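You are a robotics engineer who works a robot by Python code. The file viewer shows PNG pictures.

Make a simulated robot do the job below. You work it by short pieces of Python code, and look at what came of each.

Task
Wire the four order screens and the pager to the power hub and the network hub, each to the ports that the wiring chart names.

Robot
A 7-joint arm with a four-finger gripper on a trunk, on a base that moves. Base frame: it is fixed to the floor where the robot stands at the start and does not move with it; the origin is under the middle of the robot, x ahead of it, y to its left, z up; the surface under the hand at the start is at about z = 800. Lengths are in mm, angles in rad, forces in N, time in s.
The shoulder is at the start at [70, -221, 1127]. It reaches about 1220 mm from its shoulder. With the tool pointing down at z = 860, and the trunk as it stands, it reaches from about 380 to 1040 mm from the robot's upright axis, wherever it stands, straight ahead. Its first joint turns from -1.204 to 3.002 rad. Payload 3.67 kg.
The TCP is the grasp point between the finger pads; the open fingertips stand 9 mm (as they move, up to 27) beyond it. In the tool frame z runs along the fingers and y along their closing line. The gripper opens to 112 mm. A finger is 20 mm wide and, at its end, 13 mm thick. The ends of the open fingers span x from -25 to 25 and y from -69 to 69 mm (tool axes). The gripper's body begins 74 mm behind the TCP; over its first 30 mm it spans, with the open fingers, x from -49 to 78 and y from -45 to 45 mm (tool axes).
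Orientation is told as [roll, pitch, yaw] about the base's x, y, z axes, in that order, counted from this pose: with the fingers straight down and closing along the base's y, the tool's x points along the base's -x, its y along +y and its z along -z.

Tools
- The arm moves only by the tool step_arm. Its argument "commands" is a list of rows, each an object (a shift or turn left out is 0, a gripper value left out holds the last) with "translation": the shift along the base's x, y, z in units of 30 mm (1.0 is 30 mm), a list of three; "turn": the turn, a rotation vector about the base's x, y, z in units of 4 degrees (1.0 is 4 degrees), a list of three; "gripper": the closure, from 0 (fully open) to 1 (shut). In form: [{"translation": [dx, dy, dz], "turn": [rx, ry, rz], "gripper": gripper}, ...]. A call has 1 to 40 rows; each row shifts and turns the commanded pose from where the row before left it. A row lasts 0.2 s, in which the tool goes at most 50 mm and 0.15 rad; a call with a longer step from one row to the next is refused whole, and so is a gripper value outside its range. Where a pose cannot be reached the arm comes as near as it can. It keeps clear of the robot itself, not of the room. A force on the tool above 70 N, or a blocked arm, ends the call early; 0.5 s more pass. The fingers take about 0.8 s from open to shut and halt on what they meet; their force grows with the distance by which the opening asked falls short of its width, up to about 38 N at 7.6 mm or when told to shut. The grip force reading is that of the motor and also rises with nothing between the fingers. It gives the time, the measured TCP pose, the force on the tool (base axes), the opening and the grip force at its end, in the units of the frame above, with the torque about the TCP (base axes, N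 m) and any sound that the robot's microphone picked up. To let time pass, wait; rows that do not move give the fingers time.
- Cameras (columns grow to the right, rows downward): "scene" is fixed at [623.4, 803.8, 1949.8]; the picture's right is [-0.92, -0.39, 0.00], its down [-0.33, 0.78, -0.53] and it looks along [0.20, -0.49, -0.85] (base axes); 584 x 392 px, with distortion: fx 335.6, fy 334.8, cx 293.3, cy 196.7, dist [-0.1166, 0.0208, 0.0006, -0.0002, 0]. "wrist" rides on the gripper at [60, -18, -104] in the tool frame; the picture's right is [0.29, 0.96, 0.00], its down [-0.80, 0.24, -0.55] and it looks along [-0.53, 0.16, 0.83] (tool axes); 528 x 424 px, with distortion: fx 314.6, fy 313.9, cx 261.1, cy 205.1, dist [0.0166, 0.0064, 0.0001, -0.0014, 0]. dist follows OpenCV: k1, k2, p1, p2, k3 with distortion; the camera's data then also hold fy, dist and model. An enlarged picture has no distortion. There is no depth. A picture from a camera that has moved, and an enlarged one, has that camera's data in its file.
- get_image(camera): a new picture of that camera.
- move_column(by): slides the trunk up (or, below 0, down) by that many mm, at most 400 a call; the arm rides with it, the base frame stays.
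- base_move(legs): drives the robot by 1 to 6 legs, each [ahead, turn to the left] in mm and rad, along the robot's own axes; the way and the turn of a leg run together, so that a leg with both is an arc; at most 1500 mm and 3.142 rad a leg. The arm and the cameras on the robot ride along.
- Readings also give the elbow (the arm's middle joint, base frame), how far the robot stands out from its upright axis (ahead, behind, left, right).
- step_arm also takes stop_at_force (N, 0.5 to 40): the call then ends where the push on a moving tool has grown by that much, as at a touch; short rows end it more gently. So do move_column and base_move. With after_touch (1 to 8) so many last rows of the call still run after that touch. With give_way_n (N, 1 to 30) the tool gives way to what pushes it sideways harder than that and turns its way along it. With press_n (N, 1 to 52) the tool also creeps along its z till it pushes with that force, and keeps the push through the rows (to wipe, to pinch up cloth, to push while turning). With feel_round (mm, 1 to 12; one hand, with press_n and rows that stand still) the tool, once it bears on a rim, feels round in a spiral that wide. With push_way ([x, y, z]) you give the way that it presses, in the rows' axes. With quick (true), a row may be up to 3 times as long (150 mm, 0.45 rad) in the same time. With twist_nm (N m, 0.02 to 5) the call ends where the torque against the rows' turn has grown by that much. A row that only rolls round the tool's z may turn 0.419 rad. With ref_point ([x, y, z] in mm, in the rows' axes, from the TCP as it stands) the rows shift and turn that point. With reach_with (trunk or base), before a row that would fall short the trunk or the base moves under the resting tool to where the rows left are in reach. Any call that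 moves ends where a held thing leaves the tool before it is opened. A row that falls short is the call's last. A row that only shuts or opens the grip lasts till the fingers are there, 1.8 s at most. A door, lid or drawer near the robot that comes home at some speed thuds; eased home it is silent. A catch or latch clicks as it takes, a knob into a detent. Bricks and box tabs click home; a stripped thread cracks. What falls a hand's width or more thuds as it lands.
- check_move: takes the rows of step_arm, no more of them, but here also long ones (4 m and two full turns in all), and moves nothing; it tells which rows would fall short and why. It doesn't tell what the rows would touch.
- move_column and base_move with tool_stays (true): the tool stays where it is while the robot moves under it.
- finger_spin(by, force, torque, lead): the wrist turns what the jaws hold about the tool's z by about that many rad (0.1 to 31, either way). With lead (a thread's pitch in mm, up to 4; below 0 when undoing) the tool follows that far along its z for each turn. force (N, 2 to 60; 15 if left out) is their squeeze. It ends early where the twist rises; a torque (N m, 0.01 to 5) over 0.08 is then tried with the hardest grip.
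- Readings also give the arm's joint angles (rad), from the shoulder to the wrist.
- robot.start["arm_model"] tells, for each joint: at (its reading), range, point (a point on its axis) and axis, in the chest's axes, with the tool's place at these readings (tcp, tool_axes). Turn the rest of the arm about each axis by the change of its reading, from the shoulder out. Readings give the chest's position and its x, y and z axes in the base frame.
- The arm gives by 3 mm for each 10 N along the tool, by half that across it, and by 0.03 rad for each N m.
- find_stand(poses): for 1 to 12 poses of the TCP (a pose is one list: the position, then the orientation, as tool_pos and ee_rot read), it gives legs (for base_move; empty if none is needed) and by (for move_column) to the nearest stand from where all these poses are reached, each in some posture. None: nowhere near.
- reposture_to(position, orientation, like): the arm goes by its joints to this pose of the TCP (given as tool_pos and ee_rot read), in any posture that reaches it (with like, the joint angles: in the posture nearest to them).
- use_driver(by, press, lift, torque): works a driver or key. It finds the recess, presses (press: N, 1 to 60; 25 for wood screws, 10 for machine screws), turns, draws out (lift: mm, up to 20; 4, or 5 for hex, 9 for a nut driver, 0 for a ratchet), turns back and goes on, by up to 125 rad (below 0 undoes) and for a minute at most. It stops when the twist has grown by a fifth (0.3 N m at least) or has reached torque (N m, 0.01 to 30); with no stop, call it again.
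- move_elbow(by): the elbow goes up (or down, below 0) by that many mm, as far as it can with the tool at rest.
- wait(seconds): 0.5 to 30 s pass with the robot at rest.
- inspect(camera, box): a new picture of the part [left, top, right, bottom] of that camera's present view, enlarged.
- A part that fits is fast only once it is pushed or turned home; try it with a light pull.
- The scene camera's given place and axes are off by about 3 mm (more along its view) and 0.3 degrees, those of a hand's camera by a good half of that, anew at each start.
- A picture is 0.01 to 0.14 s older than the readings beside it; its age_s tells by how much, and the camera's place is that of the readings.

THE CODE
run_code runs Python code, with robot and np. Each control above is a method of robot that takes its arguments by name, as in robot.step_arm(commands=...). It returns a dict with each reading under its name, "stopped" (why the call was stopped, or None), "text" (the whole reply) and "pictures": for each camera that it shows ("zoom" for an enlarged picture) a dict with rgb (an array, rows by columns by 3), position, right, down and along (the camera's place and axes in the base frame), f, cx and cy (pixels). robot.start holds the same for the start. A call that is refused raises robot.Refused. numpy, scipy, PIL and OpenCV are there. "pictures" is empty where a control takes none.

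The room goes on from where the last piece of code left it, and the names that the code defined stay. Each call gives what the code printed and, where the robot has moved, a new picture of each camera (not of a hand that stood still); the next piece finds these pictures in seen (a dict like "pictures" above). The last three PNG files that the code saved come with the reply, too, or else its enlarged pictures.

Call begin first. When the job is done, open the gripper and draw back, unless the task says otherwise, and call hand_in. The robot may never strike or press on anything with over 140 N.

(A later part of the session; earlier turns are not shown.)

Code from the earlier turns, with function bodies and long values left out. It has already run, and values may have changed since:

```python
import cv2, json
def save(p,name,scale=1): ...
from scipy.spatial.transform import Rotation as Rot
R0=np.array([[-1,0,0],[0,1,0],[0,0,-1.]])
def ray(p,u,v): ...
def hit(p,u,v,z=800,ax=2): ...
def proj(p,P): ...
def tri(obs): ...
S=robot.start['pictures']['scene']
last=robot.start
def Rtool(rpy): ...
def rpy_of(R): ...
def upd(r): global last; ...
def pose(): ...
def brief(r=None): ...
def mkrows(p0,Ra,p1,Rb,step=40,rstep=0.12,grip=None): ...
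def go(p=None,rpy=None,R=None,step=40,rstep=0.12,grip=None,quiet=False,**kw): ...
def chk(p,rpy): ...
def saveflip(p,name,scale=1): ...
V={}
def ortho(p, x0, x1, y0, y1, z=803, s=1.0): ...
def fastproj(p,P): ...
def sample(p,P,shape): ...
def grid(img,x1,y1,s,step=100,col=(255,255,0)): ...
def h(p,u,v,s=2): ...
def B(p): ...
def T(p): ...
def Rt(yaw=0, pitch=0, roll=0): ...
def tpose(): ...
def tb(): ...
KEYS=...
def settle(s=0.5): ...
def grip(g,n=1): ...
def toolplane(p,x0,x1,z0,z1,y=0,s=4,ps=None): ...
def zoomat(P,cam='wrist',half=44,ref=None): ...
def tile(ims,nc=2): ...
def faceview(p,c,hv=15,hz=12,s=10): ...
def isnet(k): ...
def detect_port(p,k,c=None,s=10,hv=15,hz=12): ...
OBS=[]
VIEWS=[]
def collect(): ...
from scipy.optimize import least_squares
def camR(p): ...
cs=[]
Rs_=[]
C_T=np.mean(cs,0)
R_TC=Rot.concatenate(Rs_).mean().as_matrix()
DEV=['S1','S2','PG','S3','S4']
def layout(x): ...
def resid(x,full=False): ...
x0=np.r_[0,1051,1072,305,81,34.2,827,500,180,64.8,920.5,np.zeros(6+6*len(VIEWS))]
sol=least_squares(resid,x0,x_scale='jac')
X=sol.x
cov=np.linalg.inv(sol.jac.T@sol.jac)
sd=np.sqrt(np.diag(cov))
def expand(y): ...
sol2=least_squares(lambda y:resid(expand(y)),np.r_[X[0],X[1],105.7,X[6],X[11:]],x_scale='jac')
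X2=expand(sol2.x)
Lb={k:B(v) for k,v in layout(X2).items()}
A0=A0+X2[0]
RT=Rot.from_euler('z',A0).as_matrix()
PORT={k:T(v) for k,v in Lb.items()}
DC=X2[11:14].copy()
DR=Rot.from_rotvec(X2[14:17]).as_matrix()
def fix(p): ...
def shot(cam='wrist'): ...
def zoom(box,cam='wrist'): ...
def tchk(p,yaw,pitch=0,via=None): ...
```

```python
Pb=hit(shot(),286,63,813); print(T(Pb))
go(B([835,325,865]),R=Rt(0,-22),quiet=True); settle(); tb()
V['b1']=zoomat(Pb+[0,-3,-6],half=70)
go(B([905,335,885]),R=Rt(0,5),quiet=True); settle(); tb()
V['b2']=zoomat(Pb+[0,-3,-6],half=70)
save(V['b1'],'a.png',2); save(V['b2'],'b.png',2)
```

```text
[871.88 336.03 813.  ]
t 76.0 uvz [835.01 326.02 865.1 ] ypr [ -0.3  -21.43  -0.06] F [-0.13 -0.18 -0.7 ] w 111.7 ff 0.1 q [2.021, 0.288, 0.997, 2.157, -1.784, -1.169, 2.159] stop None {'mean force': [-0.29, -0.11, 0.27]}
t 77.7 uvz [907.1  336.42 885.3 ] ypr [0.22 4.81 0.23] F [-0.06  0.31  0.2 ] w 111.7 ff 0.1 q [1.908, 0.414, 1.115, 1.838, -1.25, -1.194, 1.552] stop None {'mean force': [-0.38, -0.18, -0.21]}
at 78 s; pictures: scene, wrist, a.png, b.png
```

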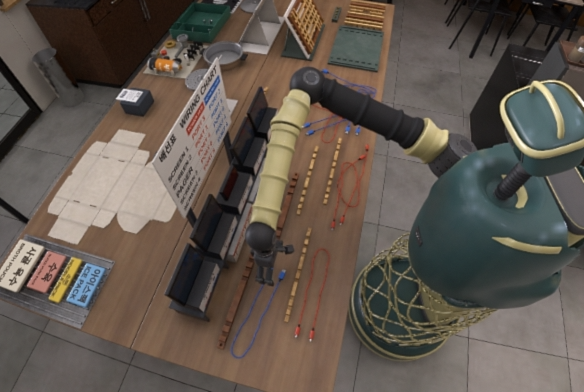

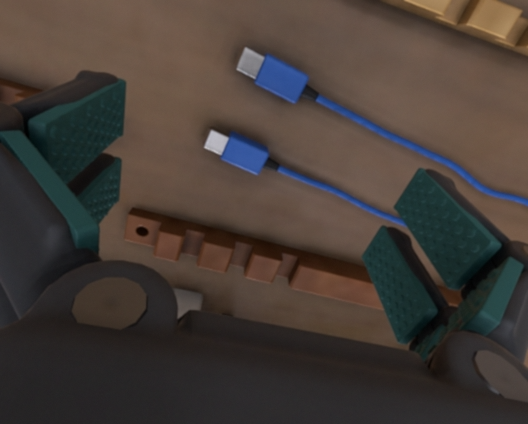

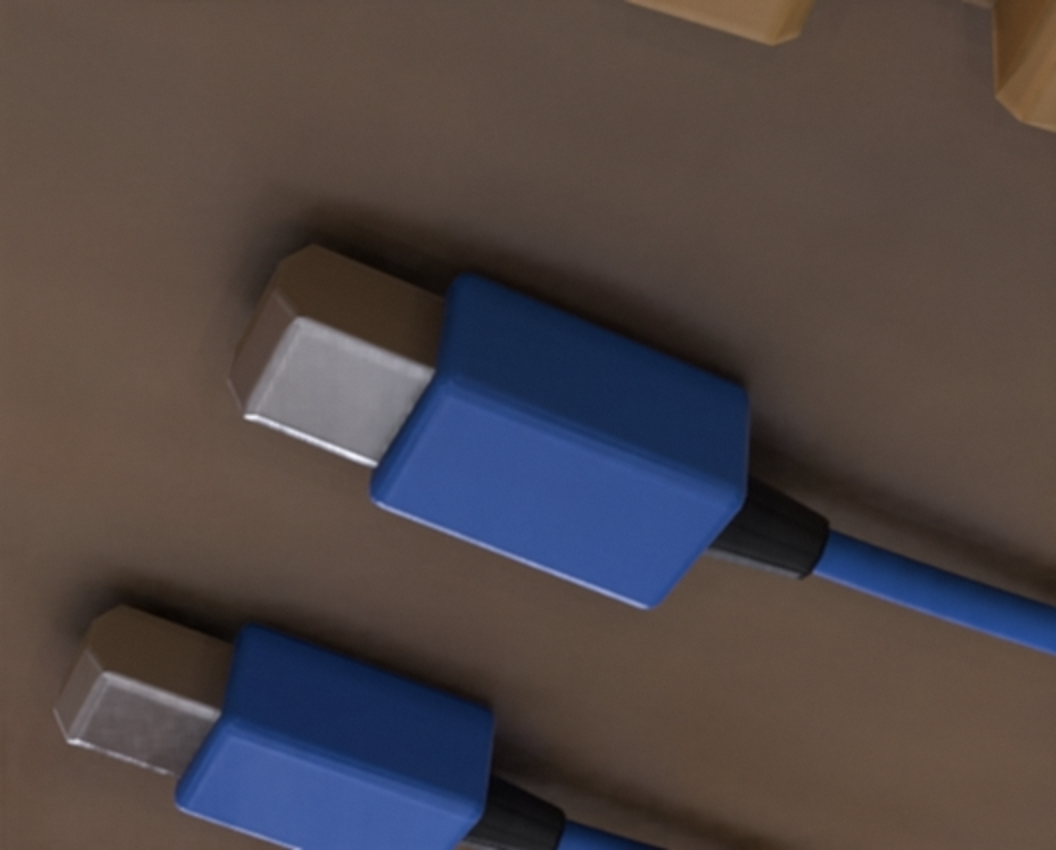

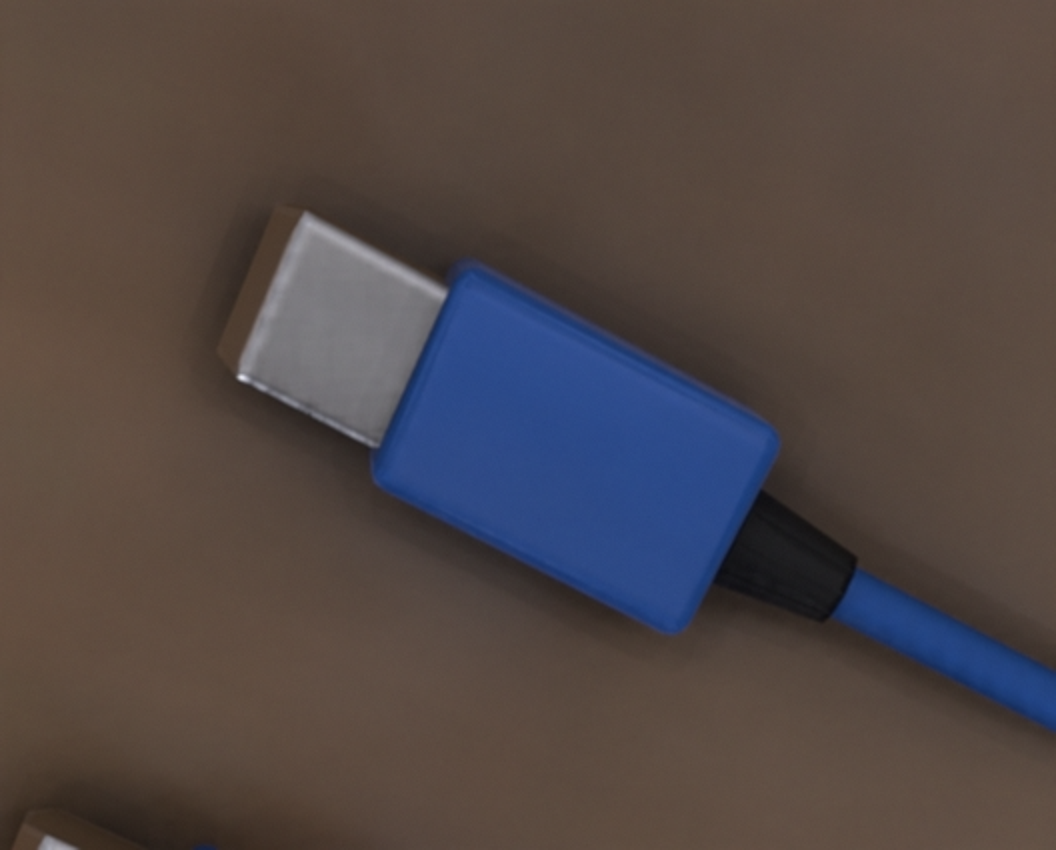

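```python
def cmask(img,col):
    f=cv2.GaussianBlur(img.astype(np.float32),(0,0),0.8); r,g,b=f[...,0],f[...,1],f[...,2]
    if col=='b': m=((b-r)>0.30*b+3)&((b-g)>0.2*b)
    else: m=((r-g)>0.47*r+2)&((r-b)>0.45*r)
    return m.astype(np.uint8)
_sph=np.array([[np.cos(t)*np.cos(p),np.cos(t)*np.sin(p),np.sin(t)] for t in np.radians([0,30,60,90]) for p in np.radians([0,30,60,90])])
def boxpts(L,Wd,H,r=1.0):   # origin: middle of the body's front face, x toward the tip
    out=[]
    for sx in(1,-1):
        for sy in(1,-1):
            for sz in(1,-1):
                s=np.array([sx,sy,sz]); out.append((np.array([L/2-r,Wd/2-r,H/2-r])+r*_sph)*s+[-L/2,0,0])
    return np.vstack(out)
def cylpts(L,D,r=0.5):
    t=np.linspace(0,2*np.pi,48,endpoint=False); out=[]
    for x,rr in((0,D/2-r),(-r,D/2),(-L+r,D/2),(-L,D/2-r)): out.append(np.stack([np.full(48,x),rr*np.cos(t),rr*np.sin(t)],1))
    return np.vstack(out)
from scipy.spatial import ConvexHull
def sdist(uv,pts):
    eq=ConvexHull(uv).equations
    return (pts@eq[:,:2].T+eq[:,2]).max(1)
def bodycontour(p,col,seed,thick=4.0,dist=None):
    m=cmask(p['rgb'],col)
    dist=dist or np.linalg.norm(seed-p['position']); k=max(3,int(thick*1.5*p['f']/dist))|1
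    mo=cv2.morphologyEx(m,cv2.MORPH_OPEN,cv2.getStructuringElement(cv2.MORPH_ELLIPSE,(k,k)))
    n,lab,st,cen=cv2.connectedComponentsWithStats(mo)
    if n<2: return None
    uv=fastproj(p,seed[None])[0]; i=1+np.argmin(np.linalg.norm(cen[1:]-uv,axis=1))
    reg=cv2.dilate((lab==i).astype(np.uint8),cv2.getStructuringElement(cv2.MORPH_ELLIPSE,(k//2|1,k//2|1)))&m
    cs,_=cv2.findContours(reg,cv2.RETR_EXTERNAL,cv2.CHAIN_APPROX_NONE); c=max(cs,key=len)[:,0].astype(float)
    return c[::max(1,len(c)//300)]
def Rp(yaw,pitch=0,roll=0): return RT@Rot.from_euler('xyz',np.radians([roll,pitch,yaw])).as_matrix()
cons=[bodycontour(V[k],'b',Pb-[0,0,6]) for k in('b1','b2')]
def rb(x):
    M=boxpts(*x[4:8])@Rp(x[3]).T+B(x[:3]); out=[]
    for j,(k,c) in enumerate(zip(('b1','b2'),cons)):
        out.append(sdist(fastproj(V[k],M),c)+0.5)
    return np.concatenate(out)
s_=least_squares(rb,[870,323,806.5,-98,24,16,13,1],loss='cauchy',f_scale=1.0); print(s_.x,np.median(abs(s_.fun)))
xb=s_.x
for o in ([(300,318),(305,213)],[(246,416),(239,378)],[(229,378),(219,353)],[(277,268),(276,207)]):
    P_,e=tri([h(V['b1'],*o[0]),h(V['b2'],*o[1])]); print((P_-B(xb[:3]))@Rp(xb[3]),e)
def drawhull(img,p,M,col=(255,255,0),s=1):
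    uv=(fastproj(p,M)+.5)*s-.5; hv=ConvexHull(uv).vertices
    cv2.polylines(img,[(uv[hv]*16).astype(np.int32)],True,col,1,cv2.LINE_AA,4)
ims=[]
for k,c in zip(('b1','b2'),cons):
    im=V[k]['rgb'].copy(); drawhull(im,V[k],boxpts(*xb[4:8])@Rp(xb[3]).T+B(xb[:3]))
    for q in c.astype(int): im[q[1],q[0]]=(255,0,0)
    ims.append(im)
save(tile(ims),'a.png',1.4)
```

```text
[870.33 324.15 807.41 -98.84  25.56  15.97  12.07   1.04] 0.3719167091757489
[11.63 -5.96  4.18] [0.06, 0.06]
[11.58  5.67  3.97] [0.15, 0.15]
[13.58  5.07  1.43] [0.2, 0.2]
[13.77 -5.14 -0.78] [0.22, 0.22]
at 78 s; pictures: a.png
```

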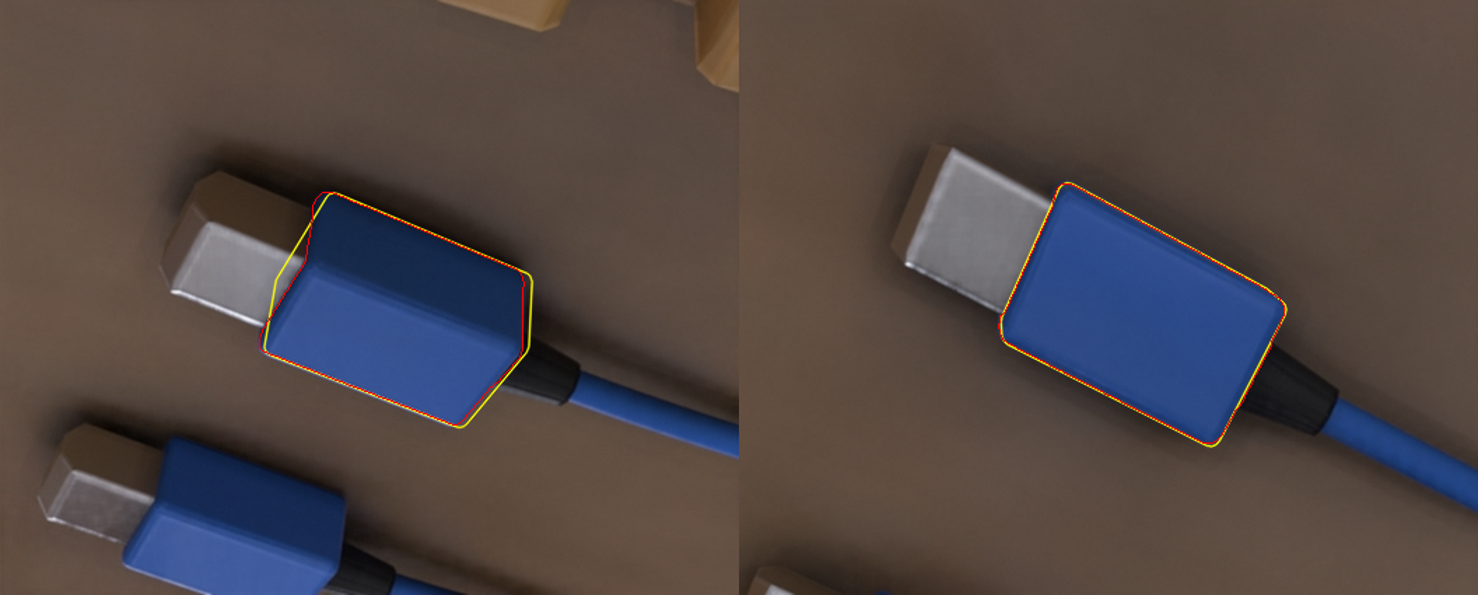

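```python
CMD=[T(pose()[0]),pose()[1]]
def resync(): CMD[0]=T(pose()[0]); CMD[1]=pose()[1]
def gw(w): return float(np.interp(w,[0,15,22.4,33.1,56.6,111.9],[1,.86,.8,.7,.5,0]))
def path(wps,step=40,rstep=0.12,grip=None,still=0,**kw):
    # wps: list of (uvz or None, R or None), from the commanded pose
    rows=[];ends=[]; p0,Ra=CMD
    for p,R in wps:
        p=p0 if p is None else np.array(p,float); R=Ra if R is None else R
        rr=mkrows(B(p0),Ra,B(p),R,step,rstep,grip); rows+=rr; p0,Ra=p,R
    rows+=[{'translation':[0,0,0]}]*still
    while rows:
        r=upd(robot.step_arm(commands=rows[:40],**kw)); rows=rows[40:]
        if r['stopped']: resync(); return r
    CMD[0],CMD[1]=p0,Ra
    return r
def mv(p=None,R=None,**kw): return path([(p,R)],**kw)
def rel(d,**kw): return mv(CMD[0]+np.array(d,float),**kw)
def err():
    p,R=pose(); return T(p)-CMD[0], np.degrees(T(Rot.from_matrix(R@CMD[1].T).as_rotvec()))
def st(tag=''):
    p,e=tpose(); r=last; de=err()
    print(tag,'t',r['time'],'uvz',p.round(1),'ypr',e.round(1),'err',de[0].round(1),de[1].round(1),'F',T(r.get('mean force',r['wrist_force'])).round(1),'w',r['gripper_width'],'ff',r['finger_force'],'q',np.round(r['joint angles'],2).tolist(),('STOP '+str(r['stopped'])) if r['stopped'] else '',{k:r[k] for k in r if k not in KEYS} or '')
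KEYS.add('mean force')
mv([870,200,885],Rt(0),grip=gw(16),still=3); st()
mv([870,200,842],still=3); st()
for i in range(2):
    r=rel([0,0,-22],step=1,stop_at_force=2.5); st('touch'); print(r['text'][:400])
    settle(); st()
    rel([0,0,8],still=3); st()
```

```text
t 79.2 uvz [865.9 199.2 885.1] ypr [-0.1 -0.1 -0.2] err [-4.1 -0.8  0.1] [-0.2 -0.1 -0.1] F [-0.3 -0.2  0.2] w 16.5 ff 0.0 q [2.01, 0.65, 1.02, 2.15, -1.42, -1.16, 1.65]  
 t 80.3 uvz [867.7 200.1 841.5] ypr [-0.1 -0.1 -0.2] err [-2.3  0.1 -0.5] [-0.2 -0.1 -0.1] F [ 0.1  0.2 -0.5] w 16.5 ff 0.0 q [1.96, 0.64, 0.98, 2.14, -1.49, -1.12, 1.67]  
touch t 83.9 uvz [868.7 199.  827.3] ypr [ 0.  -0.1 -0.2] err [0. 0. 0.] [0. 0. 0.] F [ 0.6 -0.2  1. ] w 16.5 ff 0.0 q [1.94, 0.63, 0.97, 2.13, -1.51, -1.1, 1.68] STOP stopped in row 16: the force on the tool changed by as much as was asked; the commanded pose now lies on the row's line, as far along as the tool got {'stopped in row 16': "the force on the tool changed by as much as was asked; the commanded pose now lies on the row's line, as far along as the tool got"}
time: 83.9
tool_pos: [830.4, 323.4, 827.3]
ee_rot: [-0.004, -0.002, 0.147]
wrist_force: [0.6, -0.1, 1.0]
torque: [-0.05, -0.01, -0.01]
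gripper_width: 16.5
finger_force: 0.0
joint angles: [1.937, 0.634, 0.969, 2.133, -1.51, -1.105, 1.676]
elbow: [900.4, -97.5, 1263.1]
joints allow a turn about the tool's z of: [2.793, -4.538]
trunk travel left (down, up): [-575.0, 265.0]
robot x, y, heading: [251.4
 t 84.5 uvz [868.7 199.  827.3] ypr [-0.1 -0.1 -0.2] err [0. 0. 0.] [-0.  -0.  -0.1] F [ 0.  -0.1  0.5] w 16.5 ff 0.0 q [1.94, 0.63, 0.97, 2.13, -1.51, -1.1, 1.68]  
 t 85.3 uvz [869.4 197.4 835. ] ypr [-0.1 -0.1 -0.2] err [ 0.8 -1.5 -0.3] [-0.  -0.  -0.1] F [-0.3 -0.4  0.3] w 16.5 ff 0.0 q [1.95, 0.64, 0.97, 2.14, -1.5, -1.11, 1.67]  
touch t 87.8 uvz [869.7 197.8 826.8] ypr [-0.1 -0.1 -0.2] err [0. 0. 0.] [0. 0. 0.] F [0.6 0.4 0.5] w 16.5 ff 0.0 q [1.94, 0.63, 0.96, 2.13, -1.51, -1.1, 1.68] STOP stopped in row 10: the force on the tool changed by as much as was asked; the commanded pose now lies on the row's line, as far along as the tool got {'stopped in row 10': "the force on the tool changed by as much as was asked; the commanded pose now lies on the row's line, as far along as the tool got"}
time: 87.8
tool_pos: [831.6, 322.4, 826.8]
ee_rot: [-0.004, -0.002, 0.145]
wrist_force: [0.5, 0.5, 0.5]
torque: [0.0, 0.05, -0.02]
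gripper_width: 16.5
finger_force: 0.0
joint angles: [1.943, 0.634, 0.962, 2.135, -1.508, -1.1, 1.676]
elbow: [902.8, -98.1, 1265.3]
joints allow a turn about the tool's z of: [2.793, -4.538]
trunk travel left (down, up): [-575.0, 265.0]
robot x, y, heading: [251.4, 163
 t 88.3 uvz [869.7 197.8 826.9] ypr [-0.1 -0.1 -0.2] err [0.  0.  0.1] [0. 0. 0.] F [-0.3  0.2  0.4] w 16.5 ff 0.0 q [1.94, 0.63, 0.96, 2.13, -1.51, -1.1, 1.68]  
 t 89.2 uvz [868.8 198.1 835.4] ypr [-0.1 -0.1 -0.3] err [-0.9  0.3  0.6] [-0.1  0.  -0. ] F [-0.1 -0.2  0.3] w 16.5 ff 0.1 q [1.96, 0.63, 0.96, 2.14, -1.49, -1.1, 1.67]
at 89 s; pictures: scene, wrist
```

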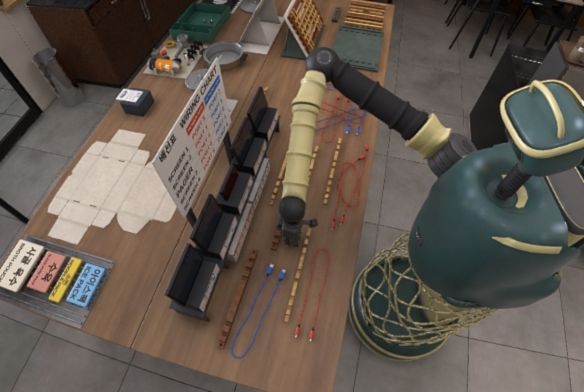

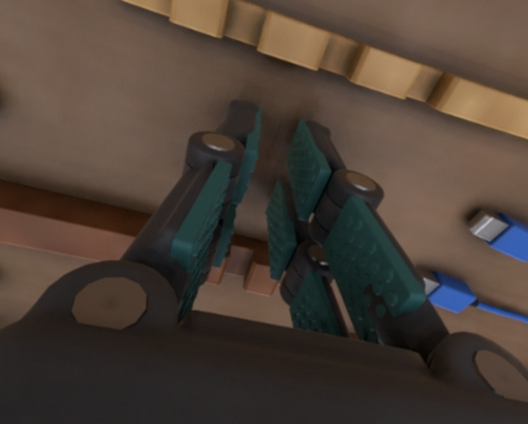

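```python
KEYS|={k for k in last}
def st(tag=''):
    p,e=tpose(); r=last; de=err()
    print(tag,'t',r['time'],'uvz',p.round(1),'ypr',e.round(1),'err',de[0].round(1),de[1].round(1),'F',T(r.get('mean force',r['wrist_force'])).round(1),'w',r['gripper_width'],'ff',r['finger_force'],'q',np.round(r['joint angles'],2).tolist(),('STOP '+str(r['stopped'])[:150]) if r['stopped'] else '',{k:r[k] for k in r if k not in KEYS and not k.startswith('stopped')} or '')
TAB=801.4
MODEL={'b':boxpts(26,16,12,1.0),'r':cylpts(26,13)}; HALF={'b':6.0,'r':6.5}; TIP={'b':13.,'r':10.}; WID={'b':16,'r':13}
def camtool(p):
    # tool pose from a (fixed) wrist picture's camera pose; table frame position, base-frame rotation
    Rtl=camR(p)@(DR@R_TC).T
    return T(np.array(p['position'])-Rtl@(C_T+DC)),Rtl
def fitplug(z,col,c0,yaw0,free=False,side=False):
    # c0: guess of the body's middle (u,v); returns front-face middle, yaw, misfit (mm)
    hz=TAB+(8 if side else HALF[col]); con=bodycontour(z,col,B([c0[0],c0[1],hz]))
    cc=T(hit(z,*con.mean(0),hz)); sc=np.linalg.norm(B(cc)-z['position'])/z['f']
    def mk(x):
        Rr=Rp(x[2],x[4] if free else 0,90 if side else 0); c=B([x[0],x[1],x[3] if free else hz])
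        return (MODEL[col]+[13,0,0])@Rr.T+c
    def f(x): return (sdist(fastproj(z,mk(x)),con)+0.5)*sc
    best=None
    for dy in(0,-30,30):
        s=least_squares(f,[cc[0],cc[1],yaw0+dy]+([hz,0] if free else []),loss='cauchy',f_scale=0.25)
        if best is None or s.cost<best.cost: best=s
    x=best.x; x[2]=yaw0+(x[2]-yaw0+90)%180-90
    im=z['rgb'].copy(); drawhull(im,z,mk(x))
    hd=np.array([np.cos(np.radians(x[2])),np.sin(np.radians(x[2])),0]); fr=np.array([x[0],x[1],x[3] if free else hz])+13*hd
    q=fastproj(z,B(fr+hd*TIP[col])[None])[0]; cv2.drawMarker(im,tuple(q.astype(int).tolist()),(0,255,0),cv2.MARKER_CROSS,12,1)
    return dict(front=fr,yaw=x[2],hd=hd,mis=float(np.percentile(abs(best.fun),70)),im=im,x=x,col=col)
def look(col,c0,yaw0,half=70,**kw):
    z=zoomat(B([c0[0],c0[1],TAB+6]),half=half); f=fitplug(z,col,c0,yaw0,**kw); f['z']=z
    print('plug',col,'front',f['front'].round(1),'yaw',round(f['yaw'],1),'misfit',round(f['mis'],2), f['x'][3:].round(1) if kw.get('free') else '')
    return f
DG=33.0
def hdv(yaw): return np.array([np.cos(np.radians(yaw)),np.sin(np.radians(yaw)),0])
def yawpath(p,yaw_from,yaw_to,n=None,p_from=None):
    n=n or int(max(1,np.ceil(abs(yaw_to-yaw_from)/60))); p0=CMD[0] if p_from is None else np.array(p_from,float); p=np.array(p,float)
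    return [(p0+(p-p0)*(i+1)/n,Rt(yaw_from+(yaw_to-yaw_from)*(i+1)/n)) for i in range(n)]
YAW=[0.0]
def goyaw(p,yaw,**kw):
    r=path(yawpath(p,YAW[0],yaw),**kw); YAW[0]=yaw; return r
rel([0,0,55])
tgt=np.array([870.3,324.2,0])-DG*hdv(-98.8); tgt[2]=875
goyaw(tgt,-98.8,grip=gw(34),still=3); st()
f=look('b',[872,337],-98.8); print('camtool',camtool(f['z'])[0]); save(f['im'],'a.png')
```

```text
t 94.1 uvz [875.5 358.7 875.4] ypr [-98.5   0.1  -0.2] err [0.2 1.9 0.4] [0.1 0.2 0.3] F [ 0.3  0.4 -0.2] w 34.6 ff 0.0 q [2.34, -0.02, 0.57, 1.9, -0.67, -0.64, 3.01]  
plug b front [870.6 325.  807.4] yaw -98.2 misfit 0.29 
camtool [875.58 358.33 875.38]
at 94 s; pictures: scene, wrist, a.png
```

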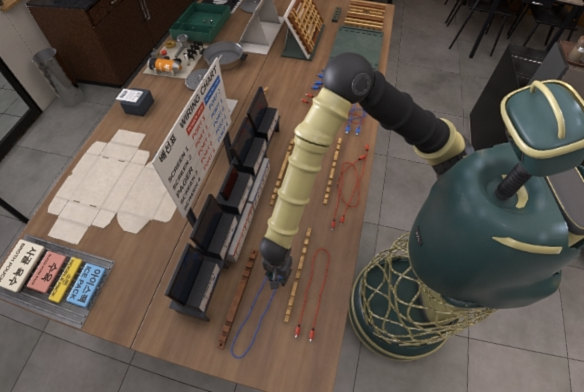

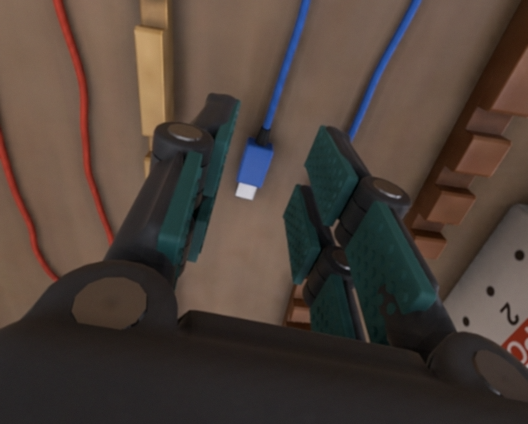

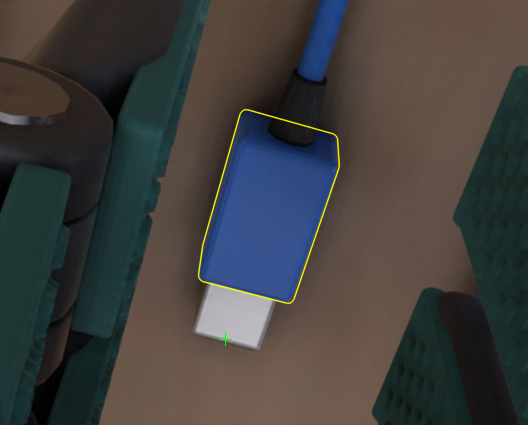

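```python
def descend_grasp(f,D=DG,zg=828.2,yawset=True):
    cur,Rc=camtool(f['z']); tgt=f['front']-D*f['hd']
    d=tgt-cur; d[2]=0
    base=CMD[0]+d; dz=cur[2]-CMD[0][2]
    Rn=Rt(f['yaw']); YAW[0]=f['yaw']
    r=path([(base,Rn),([base[0],base[1],848-dz],None)],step=20,still=1)
    r=mv([base[0],base[1],zg-dz],step=4,stop_at_force=5,still=2); st('down')
    if r['stopped']: return False
    return True
ok=descend_grasp(f)
ref=shot(); print(camtool(ref)[0]); za=zoomat(B(f['front']-8*f['hd']),half=70,ref=ref)
if ok:
    grip(1.0); st('shut')
    rel([0,0,40],step=10,still=2); st('lift')
    ref=shot(); p_,R_=camtool(ref); zb=zoomat(B(p_)+R_@[-28,0,22],half=70,ref=ref)
    save(tile([za['rgb'],zb['rgb']]),'a.png',1.4)
```

```text
down t 97.0 uvz [874.3 356.5 827.1] ypr [-97.9   0.1  -0.2] err [0. 0. 0.] [0. 0. 0.] F [-0.3  0.1  0.6] w 34.6 ff 0.1 q [2.35, -0.19, 0.43, 1.89, -0.38, -0.48, 2.76] STOP stopped in row 7: the force on the tool changed by as much as was asked; the commanded pose now lies on the row's line, as far along as the tool got 
[876.49 357.24 827.4 ]
at 97 s; pictures: scene, wrist, 251_zoom.png
```

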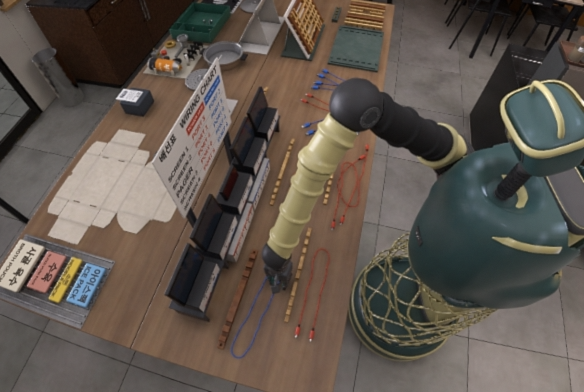

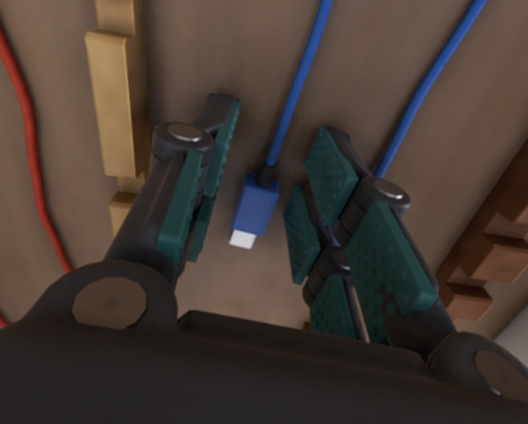

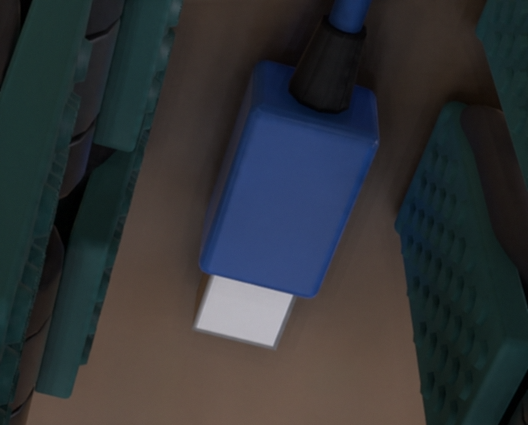

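```python
rel([0,0,1.2],still=1); st()
grip(1.0); st('shut')
rel([0,0,40],step=10,still=2); st('lift')
ref=shot(); p_,R_=camtool(ref); zb=zoomat(B(p_)+R_@[-28,0,22],half=70,ref=ref)
save(zb,'a.png',2)
```

```text
t 97.6 uvz [874.5 358.3 828.2] ypr [-97.9   0.2  -0.3] err [ 0.3  1.8 -0.1] [0.1 0.1 0. ] F [0.7 0.1 0. ] w 34.6 ff 0.1 q [2.35, -0.19, 0.43, 1.89, -0.38, -0.48, 2.76]  
shut t 98.4 uvz [874.8 358.4 827.9] ypr [-97.9   0.2  -0.3] err [ 0.5  1.9 -0.4] [0.1 0.1 0. ] F [ 0.  -0.1 -0.3] w 16.2 ff 37.9 q [2.35, -0.19, 0.43, 1.89, -0.38, -0.48, 2.76]  
lift t 100.0 uvz [874.4 356.6 868.9] ypr [-97.9   0.2  -0.3] err [0.1 0.1 0.6] [0.1 0.1 0. ] F [ 0.1 -0.1 -0.1] w 16.2 ff 37.4 q [2.41, -0.17, 0.45, 1.9, -0.35, -0.54, 2.74]
at 100 s; pictures: scene, wrist, a.png
```

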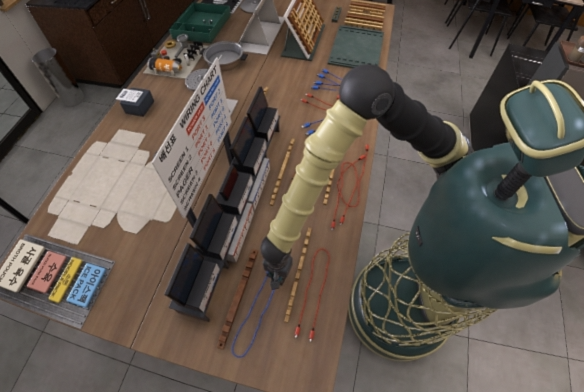

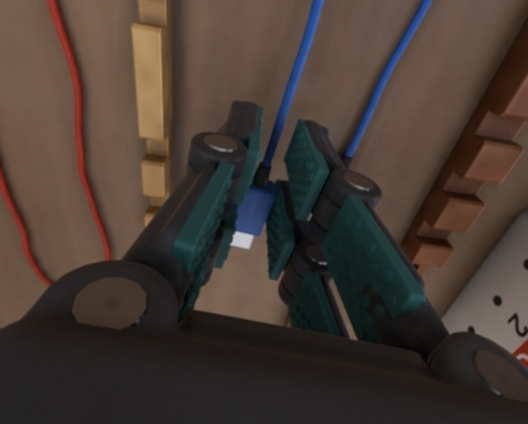

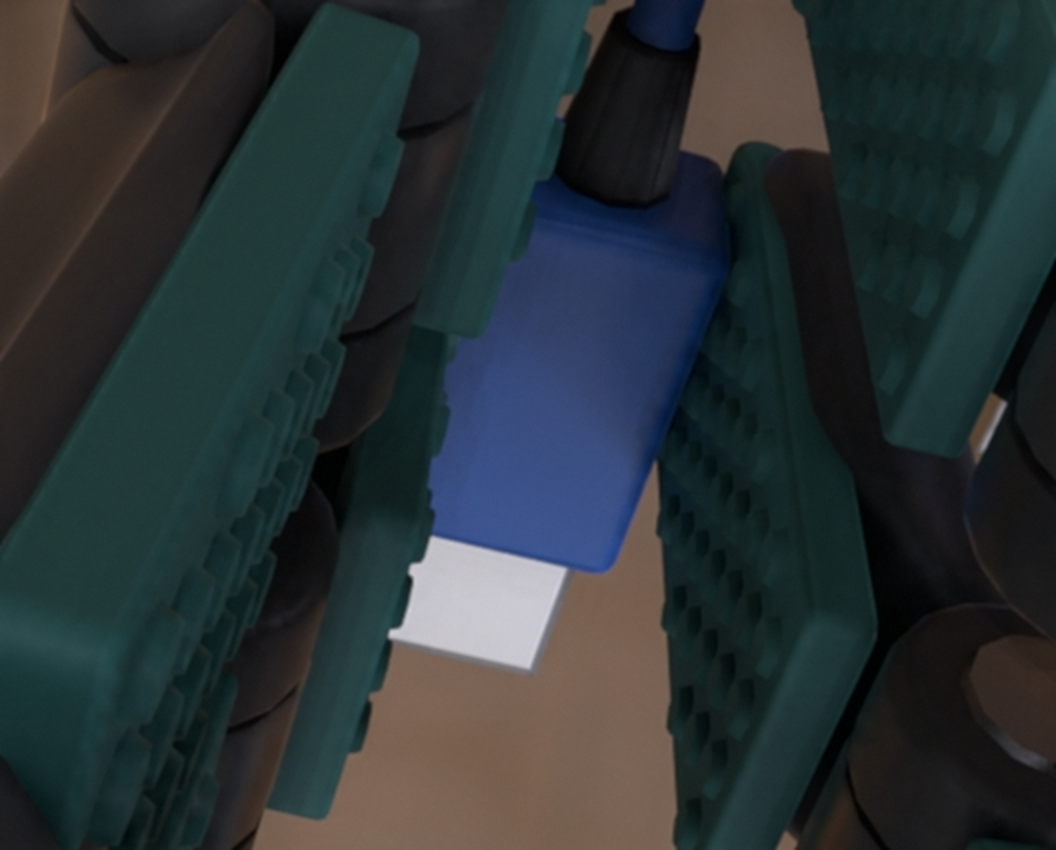

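```python
def totool(p):
    q=dict(p); q['position']=C_T+DC; q['right'],q['down'],q['along']=(DR@R_TC).T; return q
def inhand(col,z0=21.0,D=DG,ref=None,half=60):
    ref=ref or shot(); c=fastproj(totool(ref),np.array([[-D+6,0,z0]]))[0]; hv=half*424/528
    z=totool(zoom([c[0]-half,c[1]-hv,c[0]+half,c[1]+hv]))
    con=bodycontour(z,col,np.array([-D+13,0,z0]))
    f_=z['rgb'].astype(int); green=((f_[...,1]-f_[...,0]>12)&(f_[...,2]-f_[...,1]<8)).astype(np.uint8)
    sc=150/z['f']
    # leave out the side hidden by the near finger
    o=z['position']; keep=[]
    for u,v in con:
        P_=hit(z,u,v,z0-HALF[col]*(1 if col=='b' else .5)); keep.append(P_[1]>-WID[col]/2+ (4.5 if col=='b' else 4.0))
    con=con[np.array(keep)]
    def mk(x,M): return M@(R0@Rot.from_euler('xyz',np.radians([x[5],x[4],x[3]])).as_matrix()).T+x[:3]
    def fn(x):
        d=(sdist(fastproj(z,mk(x,MODEL[col])),con)+0.5)*sc/0.12
        d=np.sign(d)*np.sqrt(np.log1p(d*d))*0.5
        return np.r_[d,(x[2]-z0)/0.4,x[3]/1.5,x[4]/2.0,x[5]/1.0]
    best=None
    for dx in(-2,0,2):
        s=least_squares(fn,[-D+dx,0,z0,0,0,0])
        if best is None or s.cost<best.cost: best=s
    x=best.x; im=z['rgb'].copy(); drawhull(im,z,mk(x,MODEL[col]))
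    tipM=np.array([[a,b*6,c*4] for a in(0,11.6) for b in(1,-1) for c in(1,)]) if col=='b' else TIPR
    drawhull(im,z,mk(x,tipM),(0,255,255))
    for q in con.astype(int): im[q[1],q[0]]=(255,0,255)
    tip=mk(x,np.array([[TIP[col],0,0]]))[0]
    print('in hand',x.round(1),'tip',tip.round(1),'cost',round(best.cost,1),len(con))
    return dict(x=x,tip=tip,im=im,col=col,z=z)
H=inhand('b'); save(H['im'],'a.png',1.5)
save(tile([VIEWS[i][0]['rgb'] for i in(0,4,9,6)]),'b.png',1.5)
```

```text
in hand [-33.6  -0.6  21.3  -0.8   3.3  -0.8] tip [-46.6  -0.8  22.1] cost 85.1 259
at 100 s; pictures: a.png, b.png
```

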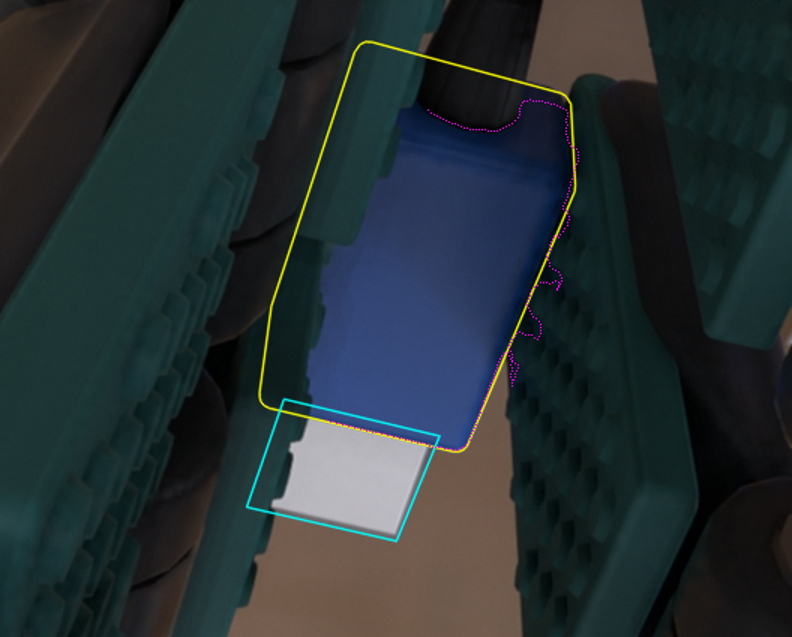

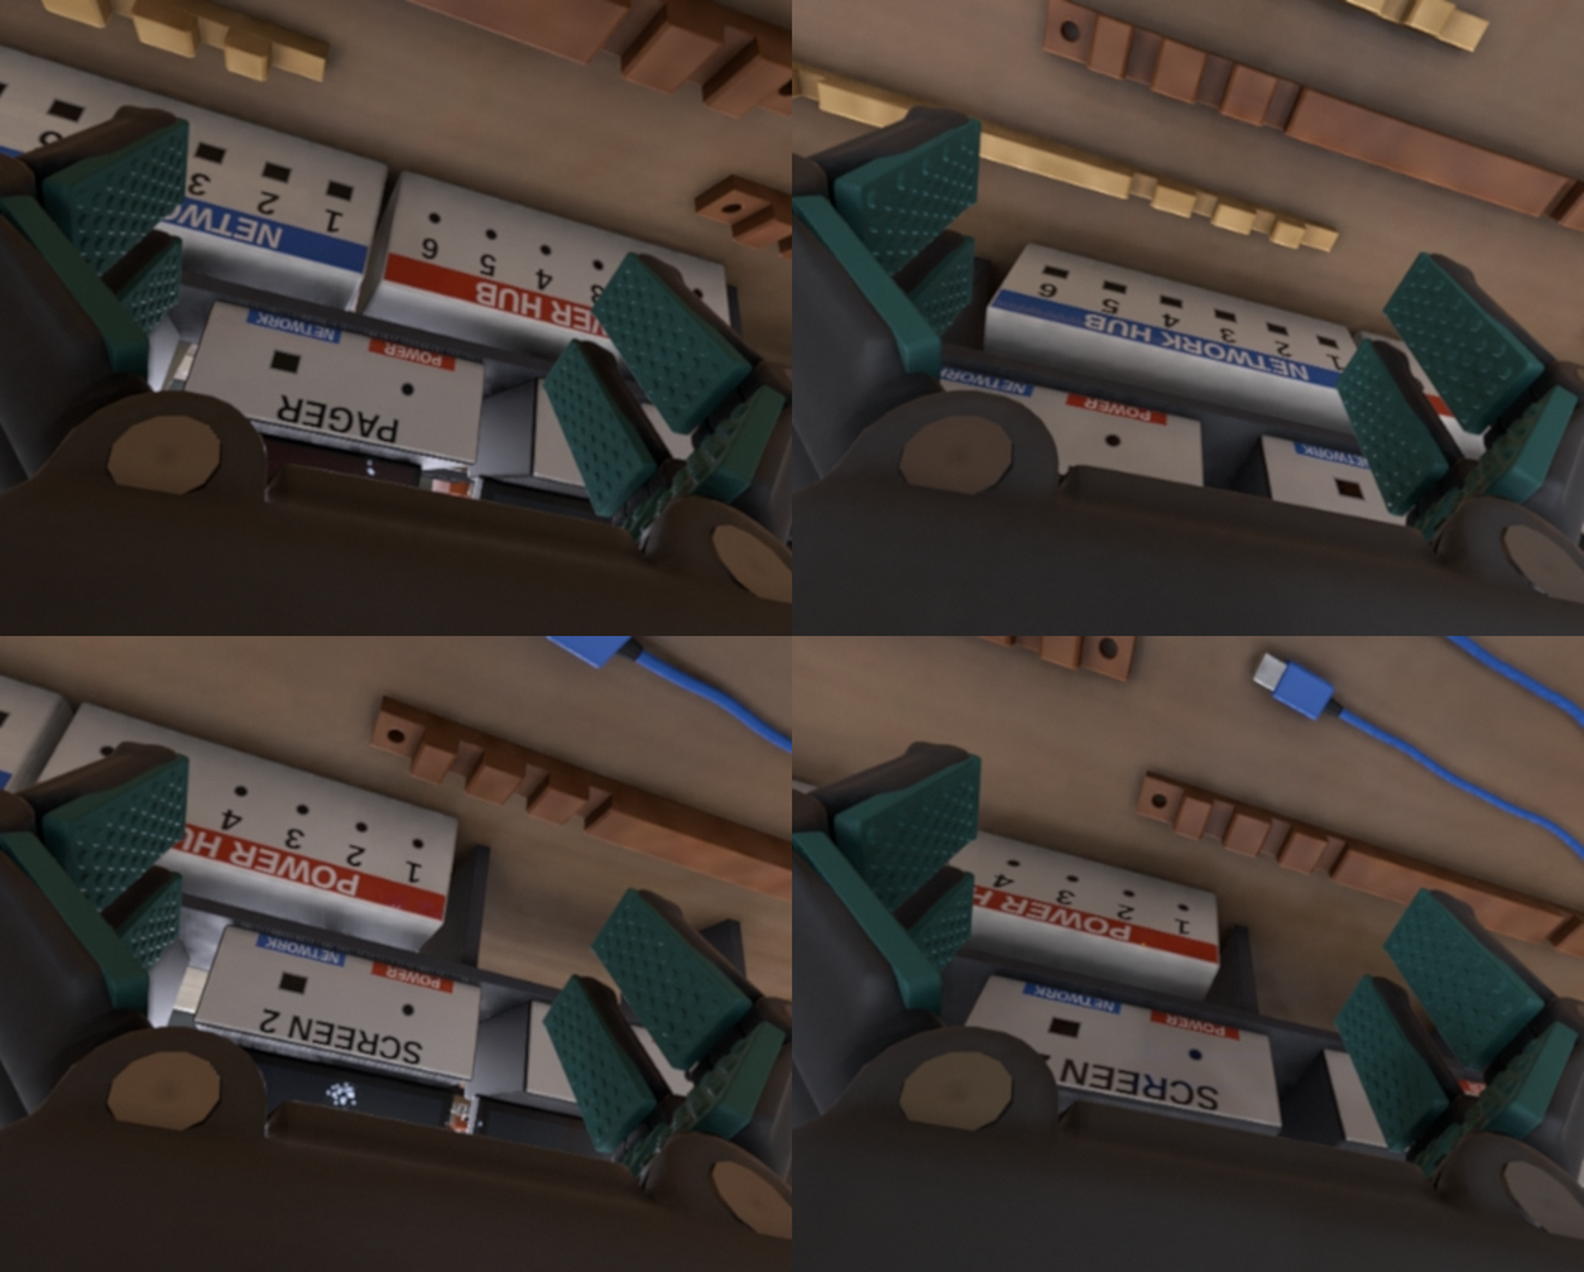

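```python
for o in ([h(fix(VIEWS[0][0]),263,80,1.5),h(fix(VIEWS[4][0]),505,249,1.5)],[h(fix(VIEWS[9][0]),439,147,1.5),h(fix(VIEWS[6][0]),406,202,1.5)]):
    P_,e=tri(o); print(T(P_),e)
rel([0,0,90],step=25)
goyaw([960,60,960],0,step=25,rstep=0.1,still=2); st()
```

```text
[997.19  40.64 819.8 ] [0.71, 0.71]
[1005.62  303.86  817.21] [0.4, 0.4]
 t 105.5 uvz [959.3  60.3 960.5] ypr [-0.1  0.  -0.1] err [-0.7  0.3  0.5] [-0.1  0.  -0.1] F [ 0.1 -0.8 -0.3] w 16.2 ff 37.9 q [2.52, 0.6, 0.41, 2.06, -0.99, -0.9, 1.08]
at 106 s; pictures: scene, wrist
```

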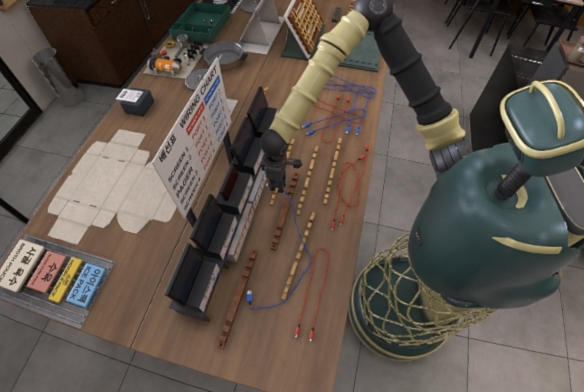

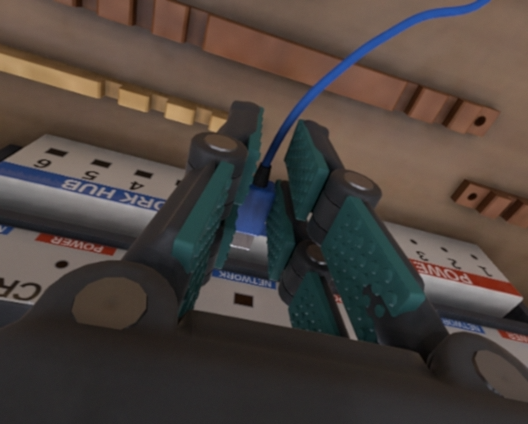

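```python
def tortho(p,u0,u1,v0,v1,z=806,s=1.0,g=100):
    us=u1-(np.arange(int((u1-u0)*s))+.5)/s; vs=v1-(np.arange(int((v1-v0)*s))+.5)/s
    X_,Y_=np.meshgrid(us,vs,indexing='ij')
    P=np.stack([X_.ravel(),Y_.ravel(),np.full(X_.size,z)],1)@RT.T
    im=sample(p,P,X_.shape)
    return grid(im,u1,v1,s,g) if g else im
def scenezoom(u0,u1,v0,v1,z=806):
    c=fastproj(S,np.array([B([a,b,z]) for a in(u0,u1) for b in(v0,v1)]))
    lo=np.maximum(c.min(0),0); hi=np.minimum(c.max(0),[584,392])
    return zoom([lo[0],lo[1],hi[0],hi[1]],'scene')
zc=scenezoom(650,1080,0,680)
save(np.vstack([tortho(S,650,1080,0,680,s=1.5,g=50),tortho(zc,650,1080,0,680,s=1.5,g=50)]),'a.png')
```

```text
at 106 s; pictures: a.png
```

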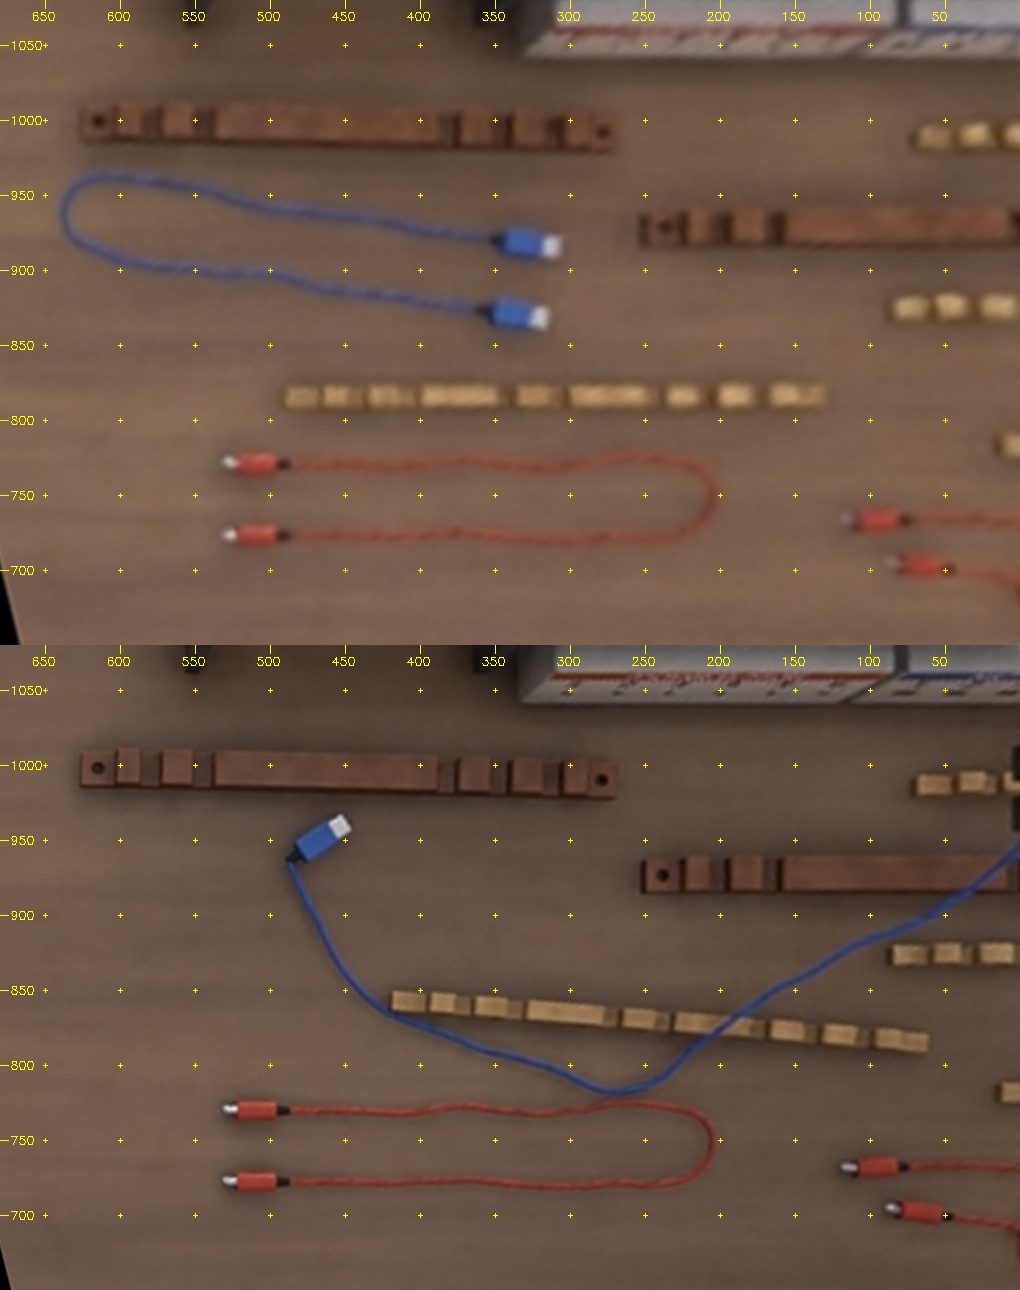

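```python
def inhand(col,z0=21.0,D=DG,ref=None,half=60):
    ref=ref or shot(); c=fastproj(totool(ref),np.array([[-D+4,0,z0]]))[0]; hv=half*424/528
    z=totool(zoom([c[0]-half,c[1]-hv,c[0]+half,c[1]+hv]))
    con=bodycontour(z,col,np.array([-D+13,0,z0])); sc=150/z['f']
    Pc=np.array([hit(z,u,v,z0-HALF[col]*(1 if col=='b' else .5)) for u,v in con])
    keep=(Pc[:,1]>-WID[col]/2+(4.5 if col=='b' else 3.5)); keep&=Pc[:,0]<Pc[keep,0].min()+(12 if col=='b' else 16)
    con=con[keep]
    def mk(x,M): return M@(R0@Rot.from_euler('xyz',np.radians([x[5],x[4],x[3]])).as_matrix()).T+x[:3]
    def fn(x):
        d=(sdist(fastproj(z,mk(x,MODEL[col])),con)+0.5)*sc/0.12
        d=np.sign(d)*np.sqrt(np.log1p(d*d))*0.4
        return np.r_[d,(x[2]-z0)/0.2,x[3]/1.0,x[4]/0.5,x[5]/0.5]
    best=None
    for dx in(-2,0,2):
        s=least_squares(fn,[-D+dx,0,z0,0,0,0])
        if best is None or s.cost<best.cost: best=s
    x=best.x; im=z['rgb'].copy(); drawhull(im,z,mk(x,MODEL[col]))
    tipM=np.array([[a,b*6,4] for a in(0,11.6) for b in(1,-1)]) if col=='b' else TIPR
    drawhull(im,z,mk(x,tipM),(0,255,255))
    if col=='b': drawhull(im,z,mk(x,np.array([[a,b*7.4,5.8] for a in(-.6,-25.4) for b in(1,-1)])),(255,128,0))
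    tip=mk(x,np.array([[TIP[col],0,0]]))[0]
    print('in hand',x.round(1),'tip',tip.round(1),'cost',round(best.cost,1),len(con))
    return dict(x=x,tip=tip,im=im,col=col,z=z,z0=z0)
def outline(k):
    if isnet(k):
        t=np.linspace(-.8,.8,14); a,b=6.55,4.55
        pts=[(a*s,b,0,1) for s in t]+[(a*s,-b,0,-1) for s in t]+[(a,b*s,1,0) for s in t]+[(-a,b*s,-1,0) for s in t]
        return np.array(pts)
    t=np.linspace(0,2*np.pi,48,endpoint=False); return np.stack([3.3*np.cos(t),3.3*np.sin(t),np.cos(t),np.sin(t)],1)
def seeport(k,ref=None,rng=4.5):
    # where the port appears on its face plane, by edge contrast; partly hidden outlines are tolerated
    ref=ref or shot(); c=PORT[k]; z=zoomat(B(c),ref=ref); s=10; hv,hz=16,14
    im=faceview(z,c,hv,hz,s); f_=cv2.GaussianBlur(im.astype(np.float32),(0,0),0.8); g=np.log(f_.mean(2)+8)
    green=((f_[...,1]-f_[...,0])>0.15*f_[...,1]+2); g=g.copy(); 
    o=outline(k); n=int(rng*s); sc=np.zeros((2*n+1,2*n+1))
    def sub(a,dv,dz):
        r0=int(round((hz-dz)*s-.5)); c0=int(round((hv-dv)*s-.5)); return a[r0-n:r0+n+1,c0-n:c0+n+1]
    for y,zz,ny,nz in o:
        d=sub(g,y+.3*ny,zz+.3*nz)-sub(g,y-.3*ny,zz-.3*nz); d=np.clip(d,0,1.0)
        d[sub(green,y-.3*ny,zz-.3*nz)|sub(green,y+.3*ny,zz+.3*nz)]=0; sc+=d
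    sc=cv2.GaussianBlur(sc,(0,0),1.2); i,j=np.unravel_index(sc.argmax(),sc.shape)
    P=c+np.array([0,-(j-n)/s,-(i-n)/s])
    for y,zz,_,_ in o: cv2.circle(im,(int((hv-(P[1]-c[1]+y))*s),int((hz-(P[2]-c[2]+zz))*s)),1,(255,255,0),-1)
    return P,float(sc.max()/len(o)),im,z
def aim(k,H,gap=10):
    ref=shot(); P,q,im,z=seeport(k,ref); p,R=camtool(ref); tip=p+T(R@H['tip'])
    d=P-tip; print(k,'seen off',(P-PORT[k]).round(1),'q',round(q,2),'port-tip',d.round(2),'tool',p.round(1))
    return d,im,z
def tcp_for(k,H,gap): return PORT[k]-[gap,0,0]-T(Rt(0)@H['tip'])
H=inhand('b'); t=tcp_for('N2',H,11)
mv(t+[-8,0,30],step=15); mv(t,step=4,stop_at_force=5,still=3); st()
d,im,z=aim('N2',H)
save(tile([H['im'],z['rgb'],im]),'a.png',1.3)
```

```text
in hand [-33.8   1.1  21.    0.5  -0.   -0. ] tip [-46.8   1.2  21. ] cost 16.2 104
 t 109.7 uvz [991.   46.6 849.2] ypr [-0.1  0.  -0.1] err [ 1.1 -1.2 -0.2] [-0.1  0.  -0.1] F [ 0.2 -0.1 -0.2] w 16.2 ff 38.0 q [2.34, 0.58, 0.36, 2.0, -1.1, -0.75, 1.09]  
N2 seen off [ 0.  -0.4 -0.7] q 0.77 port-tip [10.56  1.07  0.21] tool [990.4  46.4 848.5]
at 110 s; pictures: scene, wrist, a.png
```

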